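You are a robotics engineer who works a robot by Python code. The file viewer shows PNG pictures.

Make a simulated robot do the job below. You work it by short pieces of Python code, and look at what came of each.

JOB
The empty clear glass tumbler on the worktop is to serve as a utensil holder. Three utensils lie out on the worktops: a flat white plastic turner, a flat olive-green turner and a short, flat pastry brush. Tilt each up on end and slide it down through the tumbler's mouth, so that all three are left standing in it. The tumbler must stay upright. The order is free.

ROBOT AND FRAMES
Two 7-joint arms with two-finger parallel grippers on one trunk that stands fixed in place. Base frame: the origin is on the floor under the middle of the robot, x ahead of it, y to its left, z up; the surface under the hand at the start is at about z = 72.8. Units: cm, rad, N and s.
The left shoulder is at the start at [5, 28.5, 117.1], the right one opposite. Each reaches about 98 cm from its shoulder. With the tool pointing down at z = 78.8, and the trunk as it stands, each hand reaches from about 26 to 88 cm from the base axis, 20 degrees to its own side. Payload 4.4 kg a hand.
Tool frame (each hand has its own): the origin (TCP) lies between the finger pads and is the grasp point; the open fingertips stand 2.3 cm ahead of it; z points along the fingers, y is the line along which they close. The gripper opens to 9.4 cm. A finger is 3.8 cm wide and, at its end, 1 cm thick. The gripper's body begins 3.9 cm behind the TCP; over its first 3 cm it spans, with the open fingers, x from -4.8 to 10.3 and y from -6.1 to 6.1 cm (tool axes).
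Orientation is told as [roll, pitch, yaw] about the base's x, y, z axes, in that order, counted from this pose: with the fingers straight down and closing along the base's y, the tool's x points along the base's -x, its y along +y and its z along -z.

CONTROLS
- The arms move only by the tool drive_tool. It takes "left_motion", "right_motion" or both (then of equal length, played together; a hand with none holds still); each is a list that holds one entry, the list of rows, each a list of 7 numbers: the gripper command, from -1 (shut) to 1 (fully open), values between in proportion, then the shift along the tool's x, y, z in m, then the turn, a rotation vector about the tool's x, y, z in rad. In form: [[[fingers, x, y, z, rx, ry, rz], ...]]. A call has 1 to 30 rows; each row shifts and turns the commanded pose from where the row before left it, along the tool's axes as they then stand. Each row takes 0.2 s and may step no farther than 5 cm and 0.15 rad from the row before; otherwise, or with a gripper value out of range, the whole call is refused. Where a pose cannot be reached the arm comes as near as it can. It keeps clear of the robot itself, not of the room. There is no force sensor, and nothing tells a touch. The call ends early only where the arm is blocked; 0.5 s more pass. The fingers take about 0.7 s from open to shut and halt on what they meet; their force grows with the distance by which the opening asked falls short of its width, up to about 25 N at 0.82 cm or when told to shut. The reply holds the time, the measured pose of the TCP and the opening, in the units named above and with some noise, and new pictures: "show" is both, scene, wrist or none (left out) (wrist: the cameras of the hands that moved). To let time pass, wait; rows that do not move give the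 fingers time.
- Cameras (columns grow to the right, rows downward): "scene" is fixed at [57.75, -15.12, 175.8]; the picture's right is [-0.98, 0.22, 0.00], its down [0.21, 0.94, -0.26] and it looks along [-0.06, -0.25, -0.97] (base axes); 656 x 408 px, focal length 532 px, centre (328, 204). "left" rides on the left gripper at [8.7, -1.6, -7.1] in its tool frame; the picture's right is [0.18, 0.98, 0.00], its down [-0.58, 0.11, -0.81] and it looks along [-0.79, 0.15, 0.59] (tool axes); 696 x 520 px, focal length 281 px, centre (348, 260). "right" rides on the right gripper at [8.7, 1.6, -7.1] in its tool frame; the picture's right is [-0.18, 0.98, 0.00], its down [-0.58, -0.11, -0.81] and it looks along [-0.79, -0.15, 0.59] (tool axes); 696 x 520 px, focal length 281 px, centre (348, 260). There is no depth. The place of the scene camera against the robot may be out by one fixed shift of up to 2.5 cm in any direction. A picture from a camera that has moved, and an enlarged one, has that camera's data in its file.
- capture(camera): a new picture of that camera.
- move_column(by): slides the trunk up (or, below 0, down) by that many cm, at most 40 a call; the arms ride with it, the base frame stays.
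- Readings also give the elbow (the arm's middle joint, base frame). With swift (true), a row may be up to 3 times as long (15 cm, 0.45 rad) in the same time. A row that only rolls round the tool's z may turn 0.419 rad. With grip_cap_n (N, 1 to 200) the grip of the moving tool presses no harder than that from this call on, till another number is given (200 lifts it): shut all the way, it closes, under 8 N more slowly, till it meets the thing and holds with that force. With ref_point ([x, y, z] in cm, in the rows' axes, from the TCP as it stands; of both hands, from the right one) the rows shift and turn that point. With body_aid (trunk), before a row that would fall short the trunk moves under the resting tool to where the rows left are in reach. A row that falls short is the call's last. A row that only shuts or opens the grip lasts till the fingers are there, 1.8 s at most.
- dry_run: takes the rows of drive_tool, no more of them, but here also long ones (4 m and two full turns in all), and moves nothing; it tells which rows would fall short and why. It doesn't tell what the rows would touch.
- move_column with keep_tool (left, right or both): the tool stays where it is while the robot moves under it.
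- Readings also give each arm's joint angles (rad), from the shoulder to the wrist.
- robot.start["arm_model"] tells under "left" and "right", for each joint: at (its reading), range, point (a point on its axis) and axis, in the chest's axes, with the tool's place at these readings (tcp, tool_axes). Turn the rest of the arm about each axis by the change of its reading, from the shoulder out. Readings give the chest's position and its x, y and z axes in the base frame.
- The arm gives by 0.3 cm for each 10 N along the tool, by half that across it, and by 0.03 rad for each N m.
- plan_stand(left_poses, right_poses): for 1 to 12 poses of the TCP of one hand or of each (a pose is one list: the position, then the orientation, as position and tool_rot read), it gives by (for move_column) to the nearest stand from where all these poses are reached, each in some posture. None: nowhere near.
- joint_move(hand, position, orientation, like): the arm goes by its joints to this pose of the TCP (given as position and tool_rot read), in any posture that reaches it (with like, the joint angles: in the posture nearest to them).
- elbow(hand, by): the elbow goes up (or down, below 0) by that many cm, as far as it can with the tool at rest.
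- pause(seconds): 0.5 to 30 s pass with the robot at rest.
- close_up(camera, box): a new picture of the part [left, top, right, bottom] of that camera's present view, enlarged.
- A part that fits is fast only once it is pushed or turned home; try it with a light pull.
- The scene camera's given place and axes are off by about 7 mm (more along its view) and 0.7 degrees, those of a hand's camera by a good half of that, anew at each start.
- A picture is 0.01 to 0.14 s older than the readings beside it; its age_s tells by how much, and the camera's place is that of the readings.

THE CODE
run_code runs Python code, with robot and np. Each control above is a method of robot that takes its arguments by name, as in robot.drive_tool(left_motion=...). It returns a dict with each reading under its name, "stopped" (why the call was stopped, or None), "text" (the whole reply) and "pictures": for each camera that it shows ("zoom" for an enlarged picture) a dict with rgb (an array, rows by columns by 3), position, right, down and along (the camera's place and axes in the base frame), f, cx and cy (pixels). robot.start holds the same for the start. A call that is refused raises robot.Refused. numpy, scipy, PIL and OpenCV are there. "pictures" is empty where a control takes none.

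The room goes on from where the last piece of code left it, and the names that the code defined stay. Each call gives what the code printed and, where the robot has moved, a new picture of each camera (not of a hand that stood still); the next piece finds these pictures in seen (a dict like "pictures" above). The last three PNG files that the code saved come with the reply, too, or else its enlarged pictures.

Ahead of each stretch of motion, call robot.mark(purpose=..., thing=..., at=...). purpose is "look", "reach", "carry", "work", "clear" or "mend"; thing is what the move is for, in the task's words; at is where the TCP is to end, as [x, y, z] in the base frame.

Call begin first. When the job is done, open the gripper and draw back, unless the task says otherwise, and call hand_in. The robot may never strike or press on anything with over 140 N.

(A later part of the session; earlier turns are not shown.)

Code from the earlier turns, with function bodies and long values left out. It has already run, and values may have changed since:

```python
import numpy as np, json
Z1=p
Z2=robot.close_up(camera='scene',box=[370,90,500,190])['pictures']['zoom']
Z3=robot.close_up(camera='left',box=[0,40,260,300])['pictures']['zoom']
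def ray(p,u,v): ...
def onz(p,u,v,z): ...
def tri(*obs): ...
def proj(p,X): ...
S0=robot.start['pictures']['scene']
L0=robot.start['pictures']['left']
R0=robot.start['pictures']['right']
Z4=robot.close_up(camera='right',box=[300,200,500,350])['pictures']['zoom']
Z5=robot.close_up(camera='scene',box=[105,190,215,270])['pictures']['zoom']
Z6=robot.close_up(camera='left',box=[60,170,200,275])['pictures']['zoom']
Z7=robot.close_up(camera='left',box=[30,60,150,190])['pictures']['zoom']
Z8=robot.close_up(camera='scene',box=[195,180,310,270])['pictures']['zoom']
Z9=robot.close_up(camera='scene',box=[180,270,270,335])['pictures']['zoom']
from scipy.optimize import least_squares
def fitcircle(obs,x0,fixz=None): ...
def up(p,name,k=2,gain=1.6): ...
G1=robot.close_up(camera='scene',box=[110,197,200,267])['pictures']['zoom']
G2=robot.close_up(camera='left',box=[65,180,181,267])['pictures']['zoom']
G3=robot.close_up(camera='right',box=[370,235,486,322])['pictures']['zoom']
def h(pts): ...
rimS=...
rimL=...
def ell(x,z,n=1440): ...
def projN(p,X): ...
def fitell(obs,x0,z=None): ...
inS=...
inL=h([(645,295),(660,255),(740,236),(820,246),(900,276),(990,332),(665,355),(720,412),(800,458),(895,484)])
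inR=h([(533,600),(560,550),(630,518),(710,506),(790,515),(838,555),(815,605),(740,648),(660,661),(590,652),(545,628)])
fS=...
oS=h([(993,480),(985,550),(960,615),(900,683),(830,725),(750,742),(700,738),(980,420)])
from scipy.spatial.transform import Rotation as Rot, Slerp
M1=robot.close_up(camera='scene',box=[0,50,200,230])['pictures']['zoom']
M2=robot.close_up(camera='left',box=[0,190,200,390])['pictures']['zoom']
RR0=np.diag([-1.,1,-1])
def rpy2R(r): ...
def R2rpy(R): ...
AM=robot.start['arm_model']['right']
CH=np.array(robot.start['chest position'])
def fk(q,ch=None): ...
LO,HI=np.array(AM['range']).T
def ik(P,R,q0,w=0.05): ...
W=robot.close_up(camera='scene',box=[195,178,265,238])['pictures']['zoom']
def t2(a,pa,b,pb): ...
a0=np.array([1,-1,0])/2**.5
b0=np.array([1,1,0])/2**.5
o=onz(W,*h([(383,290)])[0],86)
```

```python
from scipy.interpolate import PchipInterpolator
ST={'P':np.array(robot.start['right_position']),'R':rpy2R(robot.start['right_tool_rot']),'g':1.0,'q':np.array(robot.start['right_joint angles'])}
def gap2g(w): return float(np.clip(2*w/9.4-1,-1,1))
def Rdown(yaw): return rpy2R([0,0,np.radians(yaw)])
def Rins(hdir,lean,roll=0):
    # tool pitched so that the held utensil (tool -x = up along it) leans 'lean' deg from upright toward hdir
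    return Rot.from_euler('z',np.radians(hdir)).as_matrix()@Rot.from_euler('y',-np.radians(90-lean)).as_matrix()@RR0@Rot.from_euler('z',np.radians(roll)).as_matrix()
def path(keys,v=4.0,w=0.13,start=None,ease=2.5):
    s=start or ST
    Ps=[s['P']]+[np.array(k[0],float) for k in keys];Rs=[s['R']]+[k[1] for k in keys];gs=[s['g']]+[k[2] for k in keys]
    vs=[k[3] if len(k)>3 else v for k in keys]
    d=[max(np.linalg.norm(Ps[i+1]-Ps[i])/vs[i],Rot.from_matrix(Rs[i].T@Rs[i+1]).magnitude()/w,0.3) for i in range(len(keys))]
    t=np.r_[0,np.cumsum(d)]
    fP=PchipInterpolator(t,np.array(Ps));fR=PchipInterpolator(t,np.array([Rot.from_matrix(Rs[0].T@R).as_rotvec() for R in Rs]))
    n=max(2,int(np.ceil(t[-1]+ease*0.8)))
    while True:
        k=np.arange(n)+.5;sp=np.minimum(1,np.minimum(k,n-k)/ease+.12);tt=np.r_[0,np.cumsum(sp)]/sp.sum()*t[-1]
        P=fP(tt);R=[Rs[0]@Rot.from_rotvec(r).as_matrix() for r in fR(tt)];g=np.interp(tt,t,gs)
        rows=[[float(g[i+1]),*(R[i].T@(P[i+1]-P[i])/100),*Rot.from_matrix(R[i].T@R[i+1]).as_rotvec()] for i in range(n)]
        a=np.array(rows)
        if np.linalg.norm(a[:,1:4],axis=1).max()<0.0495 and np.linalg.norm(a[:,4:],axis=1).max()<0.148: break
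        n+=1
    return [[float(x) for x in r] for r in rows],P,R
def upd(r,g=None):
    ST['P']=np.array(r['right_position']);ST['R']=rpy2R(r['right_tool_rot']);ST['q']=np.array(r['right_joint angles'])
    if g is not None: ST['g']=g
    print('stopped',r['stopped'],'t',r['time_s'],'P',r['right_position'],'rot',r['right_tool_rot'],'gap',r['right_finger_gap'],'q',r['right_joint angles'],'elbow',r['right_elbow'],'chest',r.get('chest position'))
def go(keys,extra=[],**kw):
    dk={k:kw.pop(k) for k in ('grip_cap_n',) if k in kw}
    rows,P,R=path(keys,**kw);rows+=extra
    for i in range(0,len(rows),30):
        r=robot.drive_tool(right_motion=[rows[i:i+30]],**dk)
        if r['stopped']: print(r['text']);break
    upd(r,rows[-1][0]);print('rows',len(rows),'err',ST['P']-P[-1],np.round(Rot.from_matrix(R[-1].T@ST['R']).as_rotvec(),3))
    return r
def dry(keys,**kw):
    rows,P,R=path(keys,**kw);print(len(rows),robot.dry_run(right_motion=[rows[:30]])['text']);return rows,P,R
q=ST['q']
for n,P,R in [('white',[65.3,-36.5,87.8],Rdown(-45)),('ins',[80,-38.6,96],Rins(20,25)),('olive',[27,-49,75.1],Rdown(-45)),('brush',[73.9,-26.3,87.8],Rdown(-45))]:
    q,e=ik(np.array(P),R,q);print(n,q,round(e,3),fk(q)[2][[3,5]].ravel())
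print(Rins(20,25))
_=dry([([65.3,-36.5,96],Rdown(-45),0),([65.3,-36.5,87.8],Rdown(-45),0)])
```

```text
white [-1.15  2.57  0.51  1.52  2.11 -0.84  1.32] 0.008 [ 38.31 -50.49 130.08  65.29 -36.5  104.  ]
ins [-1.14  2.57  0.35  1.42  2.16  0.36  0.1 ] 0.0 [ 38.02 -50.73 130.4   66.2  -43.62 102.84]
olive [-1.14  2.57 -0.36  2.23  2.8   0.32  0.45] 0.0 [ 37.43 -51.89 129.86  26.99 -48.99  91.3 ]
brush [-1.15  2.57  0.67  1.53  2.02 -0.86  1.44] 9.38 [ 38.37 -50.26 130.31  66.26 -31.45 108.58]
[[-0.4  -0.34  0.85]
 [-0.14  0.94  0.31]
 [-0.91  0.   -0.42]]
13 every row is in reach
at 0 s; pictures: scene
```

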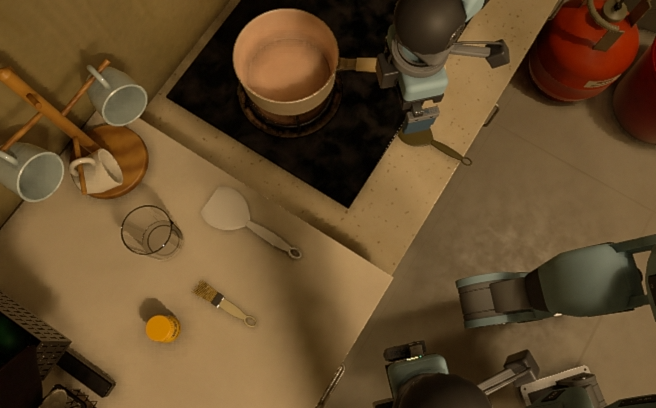

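```python
def longrows(keys):
    P,R=ST['P'],ST['R'];rows=[]
    for p,r in keys:
        p=np.array(p,float);rows.append([0.,*map(float,R.T@(p-P)/100),*map(float,Rot.from_matrix(R.T@r).as_rotvec())]);P,R=p,r
    return rows
K=[([65.3,-36.5,96],Rdown(-45)),([65.3,-36.5,87.8],Rdown(-45)),([67,-37,100],Rdown(-45)),([84,-37,106],Rins(20,25)),([80,-38.6,96],Rins(20,25)),([72,-41,102],Rins(20,25)),([27,-49,95],Rdown(-45)),([27,-49,75.1],Rdown(-45)),([27,-49,100],Rdown(-45)),([73.9,-26.3,100],Rdown(-45)),([73.9,-26.3,87.8],Rdown(-45))]
print(robot.dry_run(right_motion=[longrows(K)])['text'])
rng=np.random.default_rng(0)
def sols(P,R,n=40):
    out=[]
    for i in range(n):
        q,e=ik(np.array(P),R,rng.uniform(LO,HI),w=0.01)
        if e<0.1: out.append(q)
    return out
for n,P,R in [('white',[65.3,-36.5,96],Rdown(-45)),('brush',[73.9,-26.3,87.8],Rdown(-45)),('insHi',[84,-37,106],Rins(20,25))]:
    print(n)
    for q in sorted(sols(P,R,24),key=lambda q:q[0]): print(q,'elbow',fk(q)[2][3],'margin',round(min((q-LO).min(),(HI-q).min()),2))
```

```text
right hand would fall short: row 5, 10, 11 (row 5: joint 1 at its end (1 is at the shoulder); short by 10.5 cm and 0.0 rad; another posture of the arm reaches the last pose; with body_aid the robot looks for a place from which the rows are in reach)
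white
[-1.15  2.39  0.81  1.56 -1.23  1.13 -1.74] elbow [ 34.49 -55.99 128.78] margin 0.0
[ 0.87  0.64 -0.58  1.56  0.96 -2.01  1.29] elbow [ 32.28 -52.69  96.34] margin 0.0
[ 0.87  0.64 -0.58  1.56  0.96 -2.01  1.29] elbow [ 32.28 -52.69  96.34] margin 0.0
[ 0.87  0.64 -0.58  1.56  0.96 -2.01  1.29] elbow [ 32.28 -52.69  96.34] margin 0.0
[ 0.87  0.64 -0.58  1.56  0.96 -2.01  1.29] elbow [ 32.28 -52.69  96.34] margin 0.0
[ 0.92  0.69 -0.68  1.56  1.04 -1.95  1.33] elbow [ 32.22 -54.32  98.32] margin 0.06
[ 1.07  0.8  -0.95  1.56  1.22 -1.8   1.4 ] elbow [ 32.24 -57.43 103.66] margin 0.2
[ 1.22  0.85 -1.17  1.56 -1.8   1.69 -1.71] elbow [ 32.38 -58.88 107.77] margin 0.31
[ 1.34  0.88 -1.35  1.56 -1.72  1.61 -1.69] elbow [ 32.56 -59.53 110.98] margin 0.4
[ 1.95  0.78 -2.26  1.56  1.86 -1.17  1.42] elbow [ 34.26 -56.78 127.35] margin 0.3
[ 2.04 -0.4   2.42  1.56 -2.1  -0.99 -0.02] elbow [ 40.58 -13.22 133.45] margin 0.0
[ 2.11  0.64 -2.57  1.56  2.09 -0.99  1.33] elbow [ 35.32 -52.56 133.34] margin 0.0
[ 2.11 -0.31  2.57  1.56 -2.26 -0.89  0.06] elbow [ 40.38 -16.52 136.37] margin 0.0
[ 2.11 -0.31  2.57  1.56 -2.26 -0.89  0.06] elbow [ 40.38 -16.52 136.37] margin 0.0
brush
[ 0.82  0.09 -0.2   1.19  0.22 -1.98  0.94] elbow [ 36.81 -31.81  89.92] margin 0.03
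[ 0.83  0.15 -0.29  1.19  0.34 -1.96  1.01] elbow [ 36.99 -34.05  90.51] margin 0.05
[ 0.88 -0.34  0.51  1.19  2.51  1.88 -2.68] elbow [ 36.92 -15.32  93.19] margin 0.06
[ 0.97  0.38 -0.74  1.19 -2.32  1.81 -1.88] elbow [ 38.3  -42.81  95.97] margin 0.2
[ 0.97  0.38 -0.74  1.19 -2.32  1.81 -1.88] elbow [ 38.31 -42.82  95.98] margin 0.2
[ 1.15  0.5  -1.14  1.19  1.15 -1.62  1.38] elbow [ 39.71 -47.12 102.66] margin 0.38
[ 1.32  0.54 -1.46  1.19  1.38 -1.47  1.43] elbow [ 40.82 -48.47 108.27] margin 0.53
[ 1.5   0.54 -1.78  1.19  1.6  -1.32  1.44] elbow [ 41.9  -48.22 113.97] margin 0.69
[ 1.53  0.53 -1.84  1.19 -1.49  1.29 -1.71] elbow [ 42.1  -48.   115.04] margin 0.72
[ 1.59  0.51 -1.95  1.19 -1.41  1.23 -1.71] elbow [ 42.44 -47.44 116.93] margin 0.62
[ 1.59  0.51 -1.95  1.19  1.73 -1.23  1.43] elbow [ 42.45 -47.42 117.  ] margin 0.61
[ 1.75  0.43 -2.28  1.19  2.   -1.07  1.37] elbow [ 43.43 -44.44 122.61] margin 0.29
insHi
[-1.15  2.45  0.72  1.34 -2.86  0.04 -1.34] elbow [ 35.78 -54.32 129.22] margin 0.0
[-1.15  2.45  0.72  1.34 -2.86  0.04 -1.34] elbow [ 35.78 -54.32 129.22] margin 0.0
[-1.1   2.5   0.59  1.34  2.16  0.07  0.01] elbow [ 36.29 -52.57 131.36] margin 0.06
[ 0.84  0.28 -0.02  1.34  0.65 -1.11 -0.36] elbow [ 36.32 -39.89  91.59] margin 0.68
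[ 0.84  0.24  0.03  1.34  0.62 -1.14 -0.4 ] elbow [ 36.62 -38.34  91.32] margin 0.64
[ 0.84  0.29 -0.04  1.34  0.66 -1.1  -0.35] elbow [ 36.22 -40.41  91.71] margin 0.69
[ 0.84  0.31 -0.07  1.34  0.68 -1.09 -0.33] elbow [ 36.05 -41.29  91.93] margin 0.72
[ 0.86  0.42 -0.22  1.34  0.77 -1.01 -0.23] elbow [ 35.35 -45.08  93.34] margin 0.82
[ 0.86  0.44 -0.25  1.34  0.79 -1.   -0.21] elbow [ 35.21 -45.89  93.74] margin 0.84
[ 0.87  0.47 -0.3   1.34 -2.33  0.97  2.96] elbow [ 35.   -47.08  94.41] margin 0.04
[ 0.89  0.52 -0.38  1.34 -2.29  0.93  3.  ] elbow [ 34.73 -48.72  95.48] margin 0.0
[ 0.91 -0.06  0.43  1.34  0.33 -1.28 -0.71] elbow [ 39.15 -26.66  92.75] margin 0.34
[ 0.93 -0.11  0.5   1.34 -2.86  1.3   2.38] elbow [ 39.55 -24.95  93.52] margin 0.0
[ 1.32  0.84 -1.27  1.34 -1.98  0.52 -2.9 ] elbow [ 33.71 -58.34 110.37] margin 0.1
[ 1.41  0.85 -1.41  1.34  1.19 -0.46  0.29] elbow [ 33.79 -58.7  112.71] margin 1.15
[ 1.83  0.79 -2.12  1.34 -1.9   0.17 -2.51] elbow [ 34.85 -57.16 124.03] margin 0.45
[ 1.9  -0.31  2.25  1.34  2.39  1.03  1.3 ] elbow [ 43.57 -16.92 129.1 ] margin 0.09
[ 1.95  0.73 -2.34  1.34  0.94 -0.07  1.07] elbow [ 35.49 -55.29 127.78] margin 0.23
[ 2.    0.68 -2.46  1.34 -0.2  -0.04  2.3 ] elbow [ 35.91 -53.9  129.79] margin 0.11
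[ 2.02  0.67 -2.49  1.34 -0.63 -0.05  2.75] elbow [ 36.05 -53.42 130.39] margin 0.07
[ 2.05 -0.15  2.57  1.34  2.23  0.86  1.11] elbow [ 42.67 -23.03 134.88] margin 0.0
at 0 s; pictures: scene
```

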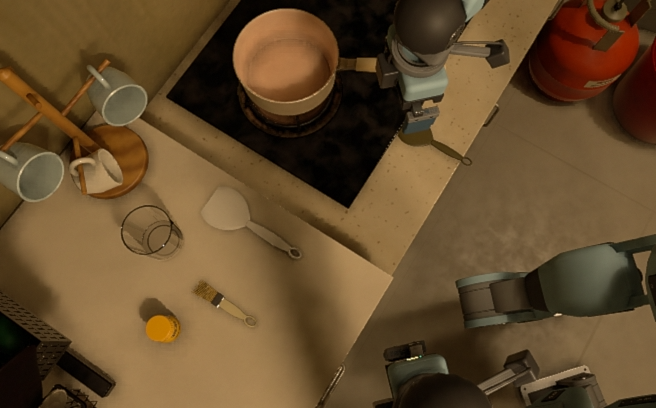

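```python
Ppre=np.array([65.3,-36.5,97.])
for seed in ([1.41,0.87,-1.45,1.56,1.5,-1.55,1.45],[1.2,0.85,-1.15,1.56,1.35,-1.7,1.45],[1.7,0.85,-1.85,1.56,1.6,-1.35,1.45]):
    q1,e=ik(Ppre,Rdown(-45),np.array(seed));print(q1,e)
    for s in np.linspace(0,1,9):
        p,R,pts=fk(ST['q']*(1-s)+q1*s);print('  ',p,R[:,2],'elbow',pts[3],'wrist',pts[5])
```

```text
[ 1.43  0.89 -1.46  1.56  1.48 -1.57  1.46] 2.9249341022079173e-06
   [ 40.16 -46.22 108.41] [ 0. -0. -1.] elbow [  7.19 -68.02 131.12] wrist [ 40.15 -46.22 124.61]
   [ 41.54 -49.99 106.58] [ 0.03  0.08 -1.  ] elbow [  5.51 -69.57 125.85] wrist [ 41.   -51.26 122.72]
   [ 43.36 -52.05 103.78] [ 0.05  0.15 -0.99] elbow [  5.76 -70.34 120.45] wrist [ 42.55 -54.54 119.77]
   [ 45.94 -52.23 100.61] [ 0.05  0.22 -0.98] elbow [  7.86 -70.35 115.53] wrist [ 45.14 -55.73 116.4 ]
   [ 49.28 -50.66  97.72] [ 0.03  0.26 -0.97] elbow [ 11.57 -69.59 111.66] wrist [ 48.75 -54.79 113.38]
   [ 53.16 -47.7   95.66] [ 0.01  0.26 -0.97] elbow [ 16.47 -68.1  109.3 ] wrist [ 53.04 -51.9  111.3 ]
   [ 57.28 -43.93  94.75] [-0.02  0.22 -0.98] elbow [ 22.02 -65.93 108.75] wrist [ 57.53 -47.5  110.55]
   [ 61.36 -39.99  95.17] [-0.02  0.13 -0.99] elbow [ 27.63 -63.13 110.12] wrist [ 61.73 -42.15 111.22]
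   [ 65.3 -36.5  97. ] [-0.  0. -1.] elbow [ 32.71 -59.78 113.33] wrist [ 65.29 -36.49 113.2 ]
[ 1.22  0.85 -1.15  1.56  1.34 -1.72  1.43] 2.58867239307783e-06
   [ 40.16 -46.22 108.41] [ 0. -0. -1.] elbow [  7.19 -68.02 131.12] wrist [ 40.15 -46.22 124.61]
   [ 41.73 -50.03 106.9 ] [ 0.04  0.06 -1.  ] elbow [  5.76 -69.59 125.72] wrist [ 41.12 -50.97 123.06]
   [ 43.61 -52.39 104.43] [ 0.06  0.11 -0.99] elbow [  6.04 -70.36 120.18] wrist [ 42.7  -54.24 120.5 ]
   [ 46.12 -53.06 101.51] [ 0.06  0.16 -0.99] elbow [  7.98 -70.32 115.02] wrist [ 45.18 -55.68 117.47]
   [ 49.33 -52.02  98.7 ] [ 0.04  0.19 -0.98] elbow [ 11.41 -69.48 110.69] wrist [ 48.61 -55.16 114.58]
   [ 53.13 -49.46  96.54] [ 0.02  0.2  -0.98] elbow [ 16.01 -67.86 107.59] wrist [ 52.77 -52.71 112.41]
   [ 57.25 -45.73  95.41] [-0.    0.17 -0.98] elbow [ 21.37 -65.51 106.02] wrist [ 57.25 -48.53 111.37]
   [ 61.38 -41.25  95.54] [-0.01  0.11 -0.99] elbow [ 27.03 -62.48 106.12] wrist [ 61.57 -42.97 111.65]
   [ 65.3 -36.5  97. ] [ 0.  0. -1.] elbow [ 32.48 -58.83 107.91] wrist [ 65.29 -36.49 113.2 ]
[ 1.7   0.87 -1.85  1.56  1.65 -1.39  1.46] 6.094463383392038e-06
   [ 40.16 -46.22 108.41] [ 0. -0. -1.] elbow [  7.19 -68.02 131.12] wrist [ 40.15 -46.22 124.61]
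   [ 41.33 -49.82 106.04] [ 0.03  0.11 -0.99] elbow [  5.24 -69.6  125.7 ] wrist [ 40.85 -51.63 122.13]
   [ 43.17 -51.27 102.67] [ 0.04  0.22 -0.98] elbow [  5.6  -70.37 120.16] wrist [ 42.45 -54.78 118.47]
   [ 45.94 -50.51  99.12] [ 0.04  0.3  -0.95] elbow [  8.15 -70.32 115.36] wrist [ 45.3  -55.38 114.55]
   [ 49.48 -47.93  96.13] [ 0.01  0.35 -0.94] elbow [ 12.48 -69.48 112.03] wrist [ 49.23 -53.58 111.32]
   [ 53.41 -44.29  94.22] [-0.02  0.35 -0.94] elbow [ 17.94 -67.9  110.7 ] wrist [ 53.7  -49.91 109.41]
   [ 57.41 -40.53  93.62] [-0.04  0.29 -0.96] elbow [ 23.75 -65.64 111.67] wrist [ 58.11 -45.22 109.11]
   [ 61.35 -37.67  94.44] [-0.04  0.17 -0.98] elbow [ 29.09 -62.78 114.93] wrist [ 62.02 -40.45 110.39]
   [ 65.3 -36.5  97. ] [ 0. -0. -1.] elbow [ 33.2  -59.41 120.19] wrist [ 65.29 -36.49 113.2 ]
at 0 s; pictures: none, as the robot has not moved
```

```python
robot.mark(purpose='reach',thing='white plastic turner',at=[65.3,-36.5,87.8])
r=robot.joint_move(hand='right',position=[65.2,-36.4,97.0],orientation=[0,0,float(np.radians(-45))],like=[1.43,0.89,-1.46,1.56,1.48,-1.57,1.46])
upd(r);print(r['text'])
```

```text
stopped None t 3.9 P [65.18, -36.55, 96.95] rot [-0.004, -0.005, -0.784] gap 9.36 q [1.379, 0.885, -1.389, 1.571, 1.447, -1.606, 1.456] elbow [32.74, -59.73, 112.2] chest [0.09, -0.06, 117.13]
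time_s: 3.9
left_position: [50.6, -7.18, 114.25]
left_tool_rot: [0.0, 0.0, 0.002]
left_finger_gap: 9.42
left_joint angles: [1.468, 0.054, -1.129, 1.621, 1.48, -2.009, 1.525]
left_elbow: [46.97, 29.31, 113.7]
right_position: [65.18, -36.55, 96.95]
right_tool_rot: [-0.004, -0.005, -0.784]
right_finger_gap: 9.36
right_joint angles: [1.379, 0.885, -1.389, 1.571, 1.447, -1.606, 1.456]
right_elbow: [32.74, -59.73, 112.2]
trunk travel left (down, up): [-25.0, 31.3]
chest position: [0.09, -0.06, 117.13]
chest axes: [[1.0, 0.0, -0.0001], [0.0, 1.0, 0.0002], [0.0001, -0.0002, 1.0]]
at 4 s; pictures: scene, right
```

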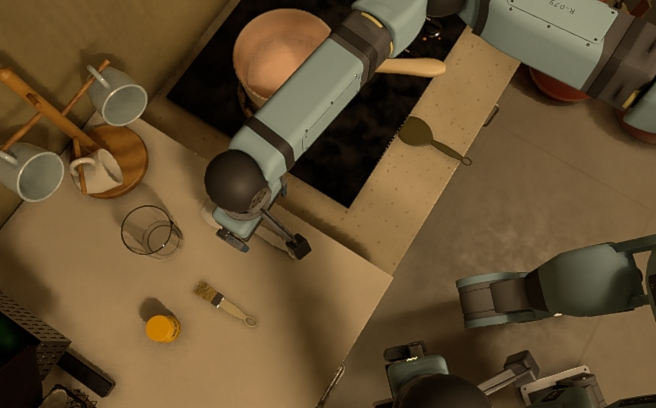

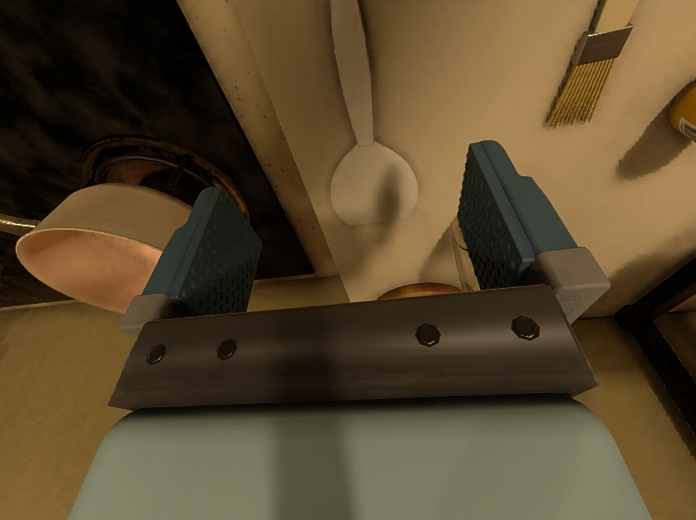

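```python
R1=seen['right']
A1=robot.close_up(camera='right',box=[200,0,520,240])['pictures']['zoom'];up(A1,'a1.png',gain=1.3)
A2=robot.close_up(camera='right',box=[496,0,696,150])['pictures']['zoom'];up(A2,'a2.png',gain=1.3)
A3=robot.close_up(camera='scene',box=[380,105,490,173])['pictures']['zoom'];up(A3,'a3.png',gain=1.5)
```

```text
at 4 s; pictures: a1.png, a2.png, a3.png
```

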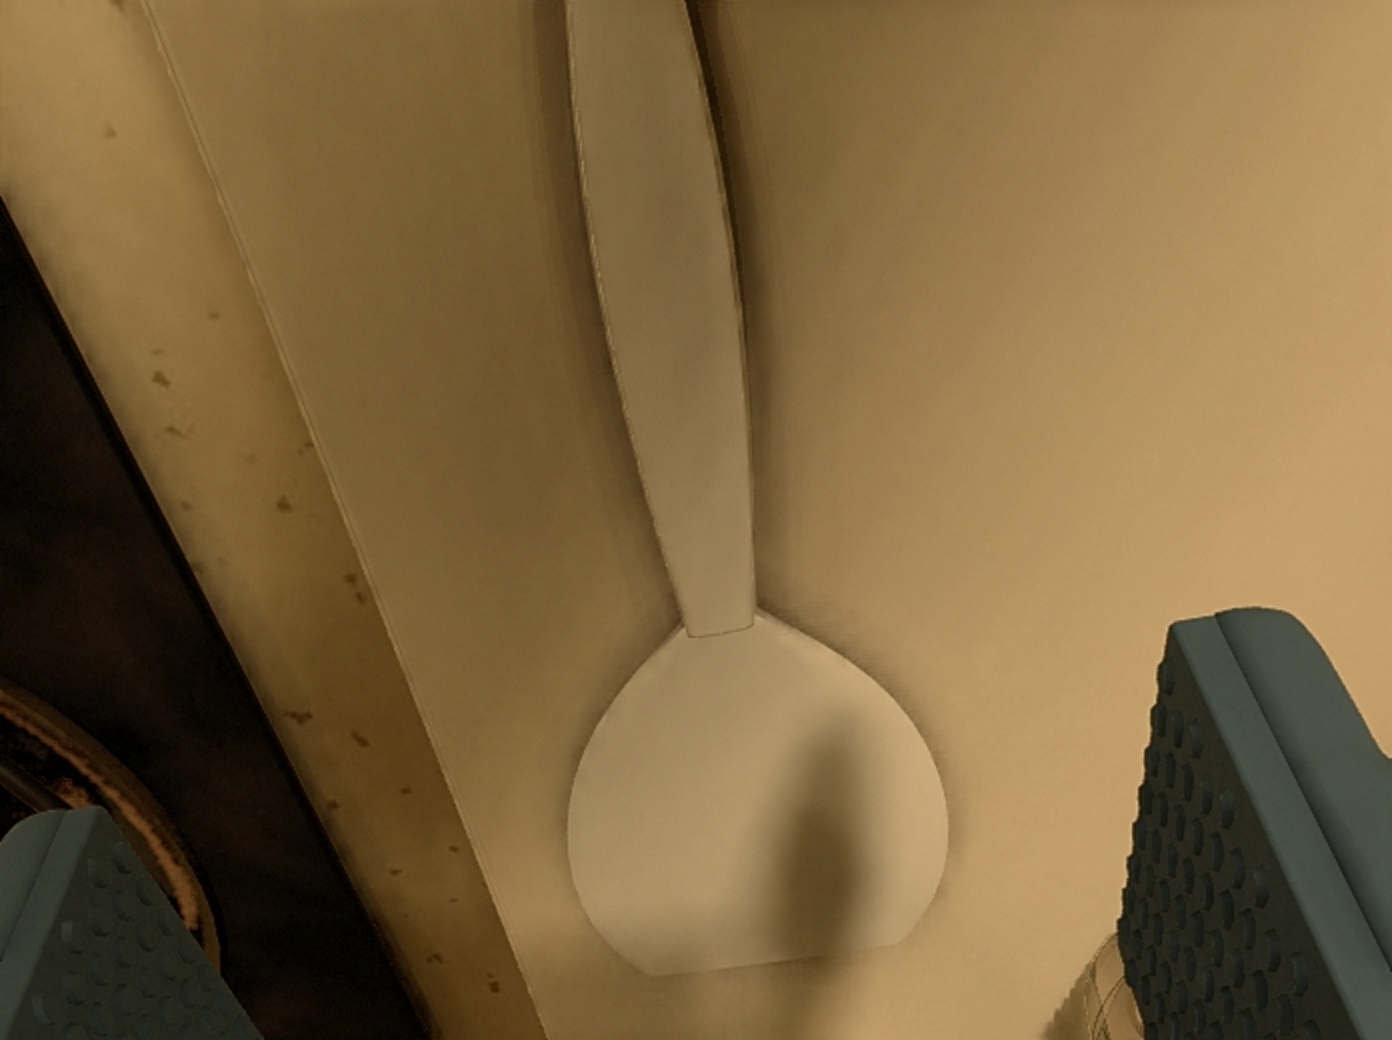

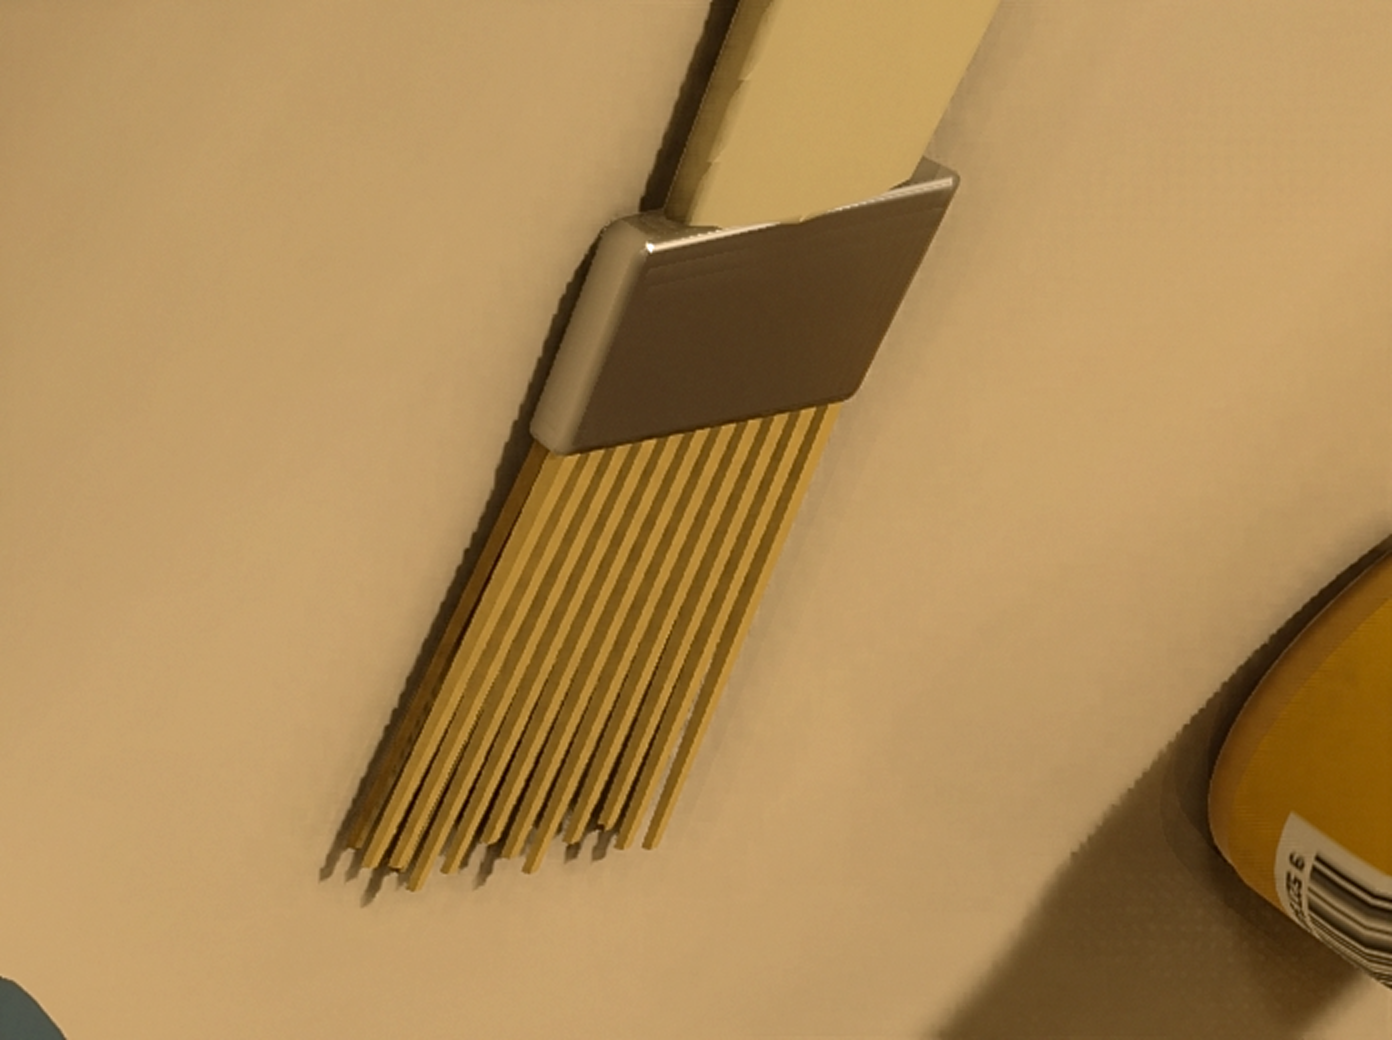

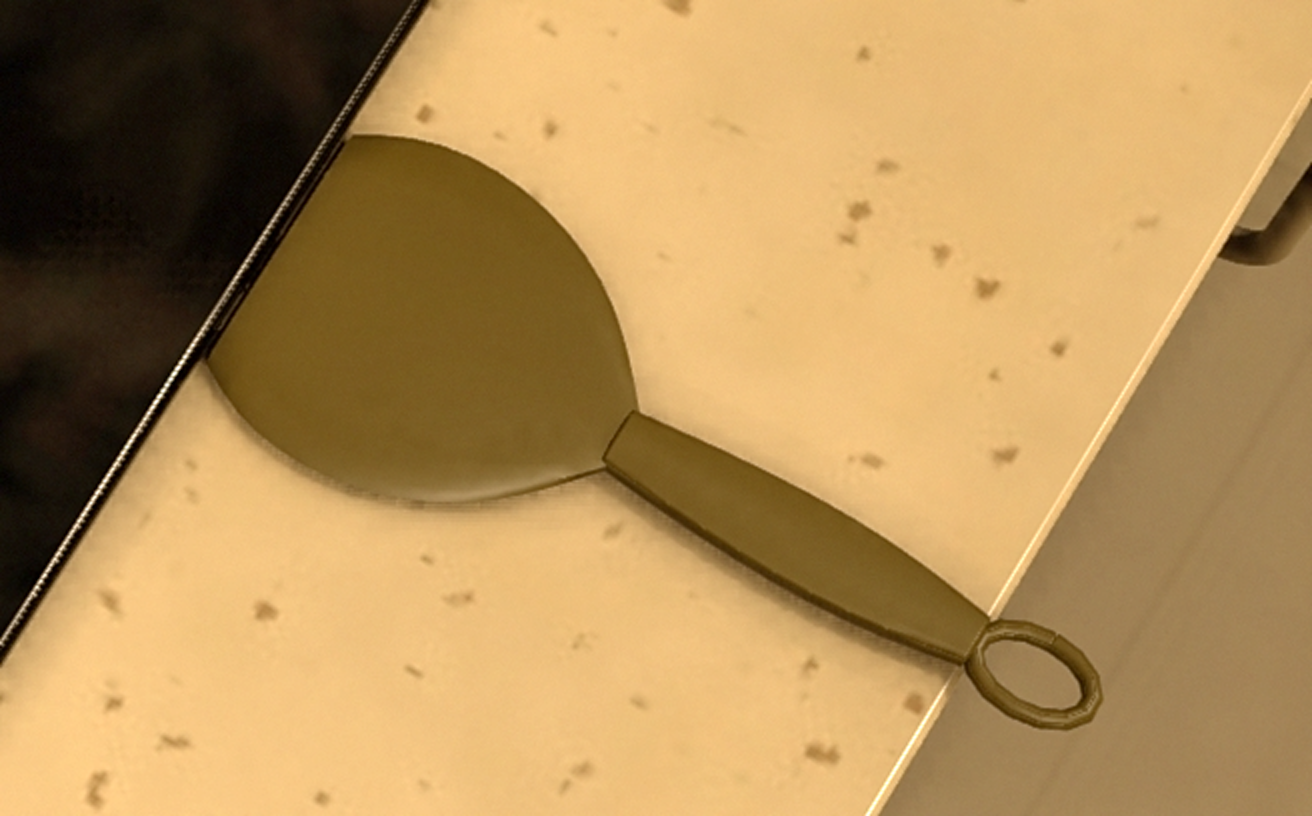

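```python
for q in [(556,144),(621,153),(615,182),(533,30),(513,13),(394,12),(384,8),(448,20),(458,28),(421,71),(458,97)]:
    X=onz(Z8,*q,72.8);print(q,X,(proj(A1,X)+.5)*2-.5, proj(R0,X))
Pt,Rt=ST['P'].copy(),ST['R'].copy()
def totool(X,P,R): return R.T@(np.array(X)-P)
for nm,q,y in [('R',(1172,622),4.68),('L',(107,808),-4.68)]:
    o,d=ray(A1,*h([q])[0]);o=totool(o,Pt,Rt);d=Rt.T@d
    print(nm,'at y',o+d*(y-o[1])/d[1],'at z=2.3',o+d*(2.3-o[2])/d[2])
print('cam in tool',totool(A1['position'],Pt,Rt))
print('neckA',t2(A1,(689,637),W,(915,574)),'neckB',t2(A1,(753,626),W,(866,641)))
print('neckB R-R',t2(A1,(753,626),G3,(752,23)))
print('c1 R-R',t2(A1,(650,975),G3,(175,222)),'c2',t2(A1,(895,944),G3,(452,350)))
print('ferrule',tri((A2,*h([(650,247)])[0]),(Z9,325,169)),tri((A2,*h([(955,178)])[0]),(Z9,282,233)))
```

```text
(556, 144) [ 56.99 -41.4   72.8 ] [182.36 142.57] [397.13 136.1 ]
(621, 153) [ 54.28 -40.38  72.8 ] [ 57.88 -12.25] [403.14 118.34]
(615, 182) [ 54.82 -39.15  72.8 ] [104.03 -62.93] [411.33 120.32]
(533, 30) [ 56.9  -46.75  72.8 ] [107.7  372.27] [363.91 141.33]
(513, 13) [ 57.61 -47.72  72.8 ] [126.7  426.03] [358.68 146.28]
(394, 12) [ 62.79 -48.94  72.8 ] [309.4  579.71] [356.45 173.3 ]
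(384, 8) [ 63.19 -49.22  72.8 ] [319.39 595.73] [355.27 175.36]
(448, 20) [ 60.51 -48.04  72.8 ] [238.29 504.3 ] [359.44 161.65]
(458, 28) [ 60.14 -47.58  72.8 ] [230.6  481.01] [361.79 159.41]
(421, 71) [ 62.14 -45.98  72.8 ] [329.9 473.7] [372.33 167.71]
(458, 97) [ 60.77 -44.45  72.8 ] [301.14 386.08] [380.27 159.63]
R at y [3.09 4.68 1.26] at z=2.3 [2.39 5.04 2.3 ]
L at y [ 2.32 -4.68  2.21] at z=2.3 [ 2.26 -4.75  2.3 ]
cam in tool [ 8.8   1.74 -7.13]
neckA (array([ 66.72, -38.14,  86.4 ]), [0.45, 0.45]) neckB (array([ 67.41, -37.36,  86.59]), [0.44, 0.44])
neckB R-R (array([ 68.1 , -37.48,  85.31]), [0.07, 0.07])
c1 R-R (array([ 71.62, -45.6 ,  85.01]), [0.13, 0.13]) c2 (array([ 75.32, -41.61,  85.24]), [0.1, 0.1])
ferrule (array([ 72.65, -26.33,  86.95]), [0.13, 0.13]) (array([ 74.03, -24.95,  86.86]), [0.14, 0.14])
at 4 s; pictures: none, as the robot has not moved
```

```python
def H(q): return h([q])[0]
# tool pose that belongs to each hand picture
def tag(p,cam,P=None,R=None): p['cam']=cam;p['tP']=P;p['tR']=R;return p
s=robot.start
for p in (S0,Z1,Z2,Z5,Z8,Z9,G1,M1,W,A3): tag(p,'scene')
for p in (L0,Z3,Z6,Z7,G2,M2): tag(p,'left',np.array(s['left_position']),rpy2R(s['left_tool_rot']))
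for p in (R0,Z4,G3): tag(p,'right',np.array(s['right_position']),rpy2R(s['right_tool_rot']))
for p in (R1,A1,A2): tag(p,'right',Pt,Rt)
IDX={'scene':0,'left':6,'right':12}
def fix(p,c):
    k=IDX[p['cam']];B=np.eye(3) if p['tR'] is None else p['tR']
    Q=Rot.from_rotvec(B@c[k+3:k+6]).as_matrix();o=dict(p)
    o['position']=np.array(p['position'])+B@c[k:k+3]
    for a in ('right','down','along'): o[a]=Q@np.array(p[a])
    return o
PT={
'neckA':[(A1,H((689,637))),(W,H((915,574))),(Z7,(335,268))],
'neckB':[(A1,H((753,626))),(W,H((866,641))),(Z7,(373,294)),(G3,H((752,23)))],
'c1':[(A1,H((650,975))),(W,H((512,110))),(G3,H((175,222))),(Z7,(172,343))],
'c2':[(A1,H((895,944))),(W,H((254,470))),(G3,H((452,350))),(Z7,(357,450))],
'ring':[(Z8,(520,331)),(Z7,(494,95))],
'fA':[(A2,H((650,247))),(Z9,(325,169))],'fB':[(A2,H((955,178))),(Z9,(282,233))],
'fC':[(A2,H((575,450))),(Z9,(284,140))],'fD':[(A2,H((853,397))),(Z9,(238,204))],
'corner':[(S0,(392,276)),(R0,(607,48))],'hob':[(S0,(349,208)),(R0,(406,75))],
'peg':[(M1,H((382,650))),(M2,H((367,590)))],
's1':[(Z8,(533,30)),(A1,H((160,378)))],'s2':[(Z8,(513,13)),(A1,H((175,432)))],'s3':[(Z8,(448,20)),(A1,H((283,505)))],'s4':[(Z8,(394,12)),(A1,H((350,578)))],
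}
ZK={'s1':72.8,'s2':72.8,'s3':72.8,'s4':72.8}
def bundle():
    names=list(PT);X0=np.array([tri(*[(p,*q) for p,q in PT[n]])[0] for n in names])
    sig=np.r_[[1.3]*3,[.012]*3,[.3]*3,[.006]*3,[.3]*3,[.006]*3]
    def res(x):
        c=x[:18];out=list(c/sig);X=x[20:].reshape(-1,3)
        for n,Y in zip(names,X):
            for p,q in PT[n]:
                pf=fix(p,c);o,d=ray(pf,*q);v=Y-o;L=np.linalg.norm(v)
                sg=0.03+L*(1.0/p['f']+(0.0012 if p['cam']!='scene' else 0))
                e=v-d*(v@d);out+=list(e/sg)
            if n in ZK: out.append((Y[2]-ZK[n])/0.08)
        for q,y in [((1172,622),4.68),((107,808),-4.68)]:
            o,d=ray(fix(A1,c),*H(q));v=Pt+Rt@np.array([x[18],y,x[19]])-o;out+=list((v-d*(v@d))/0.05)
        out+=[(x[18]-1.9)/0.25,(x[19]-2.3)/0.12]
        return np.array(out)
    s=least_squares(res,np.r_[np.zeros(18),1.9,2.3,X0.ravel()])
    cov=np.linalg.inv(s.jac.T@s.jac);sd=np.sqrt(np.diag(cov))
    print('chi2',2*s.cost,'n',len(s.fun));print(np.round(s.x[:18].reshape(3,6)*[1,1,1,57.3,57.3,57.3],2),s.x[18:20])
    for i,n in enumerate(names): print(n,s.x[20+3*i:23+3*i],sd[20+3*i:23+3*i])
    return s.x[:18],dict(zip(names,s.x[20:].reshape(-1,3)))
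CAL,XP=bundle()
```

```text
chi2 18.57118038131893 n 147
[[-0.28 -0.34 -0.14  0.22 -0.64  0.37]
 [-0.05  0.08  0.   -0.09 -0.06 -0.02]
 [-0.46 -0.17  0.3   0.11 -0.14  0.27]] [2.1  2.22]
neckA [ 67.41 -38.66  85.43] [0.12 0.16 0.3 ]
neckB [ 68.18 -37.93  85.41] [0.11 0.13 0.24]
c1 [ 71.52 -45.95  85.2 ] [0.11 0.14 0.23]
c2 [ 75.51 -41.98  85.16] [0.13 0.15 0.25]
ring [ 60.75 -31.29  85.43] [0.15 0.19 0.38]
fA [ 73.8  -26.55  85.26] [0.18 0.16 0.31]
fB [ 75.19 -25.12  85.31] [0.19 0.16 0.3 ]
fC [ 74.72 -27.52  85.42] [0.18 0.15 0.3 ]
fD [ 76.2  -26.11  85.37] [0.19 0.16 0.3 ]
corner [ 45.33 -23.89  84.93] [0.24 0.26 0.44]
hob [ 48.9  -40.12  72.71] [0.25 0.22 0.66]
peg [ 88.68 -43.92 100.8 ] [0.31 0.27 0.38]
s1 [ 58.01 -46.61  72.8 ] [0.14 0.18 0.08]
s2 [ 58.71 -47.58  72.8 ] [0.14 0.18 0.08]
s3 [ 61.58 -47.87  72.8 ] [0.14 0.18 0.08]
s4 [ 63.84 -48.76  72.79] [0.13 0.18 0.08]
at 4 s; pictures: none, as the robot has not moved
```

```python
neck=(XP['neckA']+XP['neckB'])/2;ax=neck-XP['ring'];ax[2]=0;ax/=np.linalg.norm(ax);bx=np.array([-ax[1],ax[0],0])
print(neck,np.degrees(np.arctan2(ax[1],ax[0])))
Af=fix(A1,CAL)
for l,rr in [((567,5),(690,5)),((573,120),(716,120)),((589,240),(737,240)),((616,360),(749,360)),((648,480),(755,480)),((678,600),(757,600))]:
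    a=onz(Af,*H(l),85.3)-neck;b=onz(Af,*H(rr),85.3)-neck;print(round(a@ax,2),round(a@bx,2),'|',round(b@ax,2),round(b@bx,2))
Gw=neck-2.5*ax
go([([Gw[0],Gw[1],88.8],Rdown(-45),gap2g(4.0))],v=2.5)
```

```text
[ 67.8  -38.29  85.42] -44.85287882288552
-7.97 -0.64 | -7.7 0.74
-6.94 -0.82 | -6.62 0.88
-5.71 -0.9 | -5.35 0.97
-4.26 -0.86 | -3.92 0.95
-2.58 -0.73 | -2.28 0.84
-0.61 -0.61 | -0.37 0.65
stopped None t 5.3 P [65.87, -36.58, 88.75] rot [0.005, 0.007, -0.789] gap 4.01 q [1.286, 0.853, -1.436, 1.503, 1.398, -1.475, 1.431] elbow [32.98, -58.84, 109.0] chest [-0.04, 0.02, 116.97]
rows 6 err [-0.15 -0.05 -0.05] [-0.01  0.01  0.  ]
at 5 s; pictures: scene, right
```

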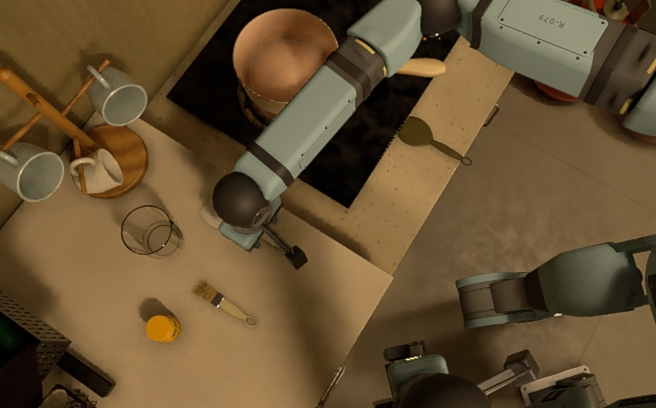

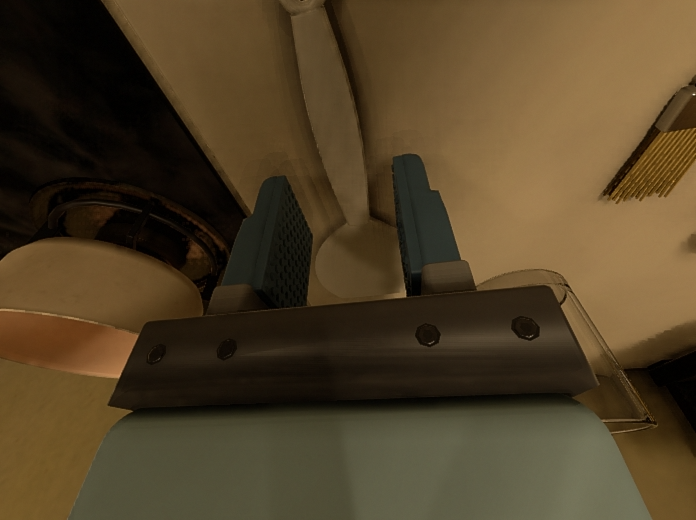

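```python
P2,R2=ST['P'].copy(),ST['R'].copy()
B1=tag(robot.close_up(camera='right',box=[250,130,450,280])['pictures']['zoom'],'right',P2,R2);up(B1,'b1.png',gain=1.9)
B2=tag(robot.close_up(camera='right',box=[456,255,696,435])['pictures']['zoom'],'right',P2,R2);up(B2,'b2.png',gain=1.7)
B3=tag(robot.close_up(camera='right',box=[536,80,696,210])['pictures']['zoom'],'right',P2,R2);up(B3,'b3.png',gain=1.7)
```

```text
at 5 s; pictures: b1.png, b2.png, b3.png
```

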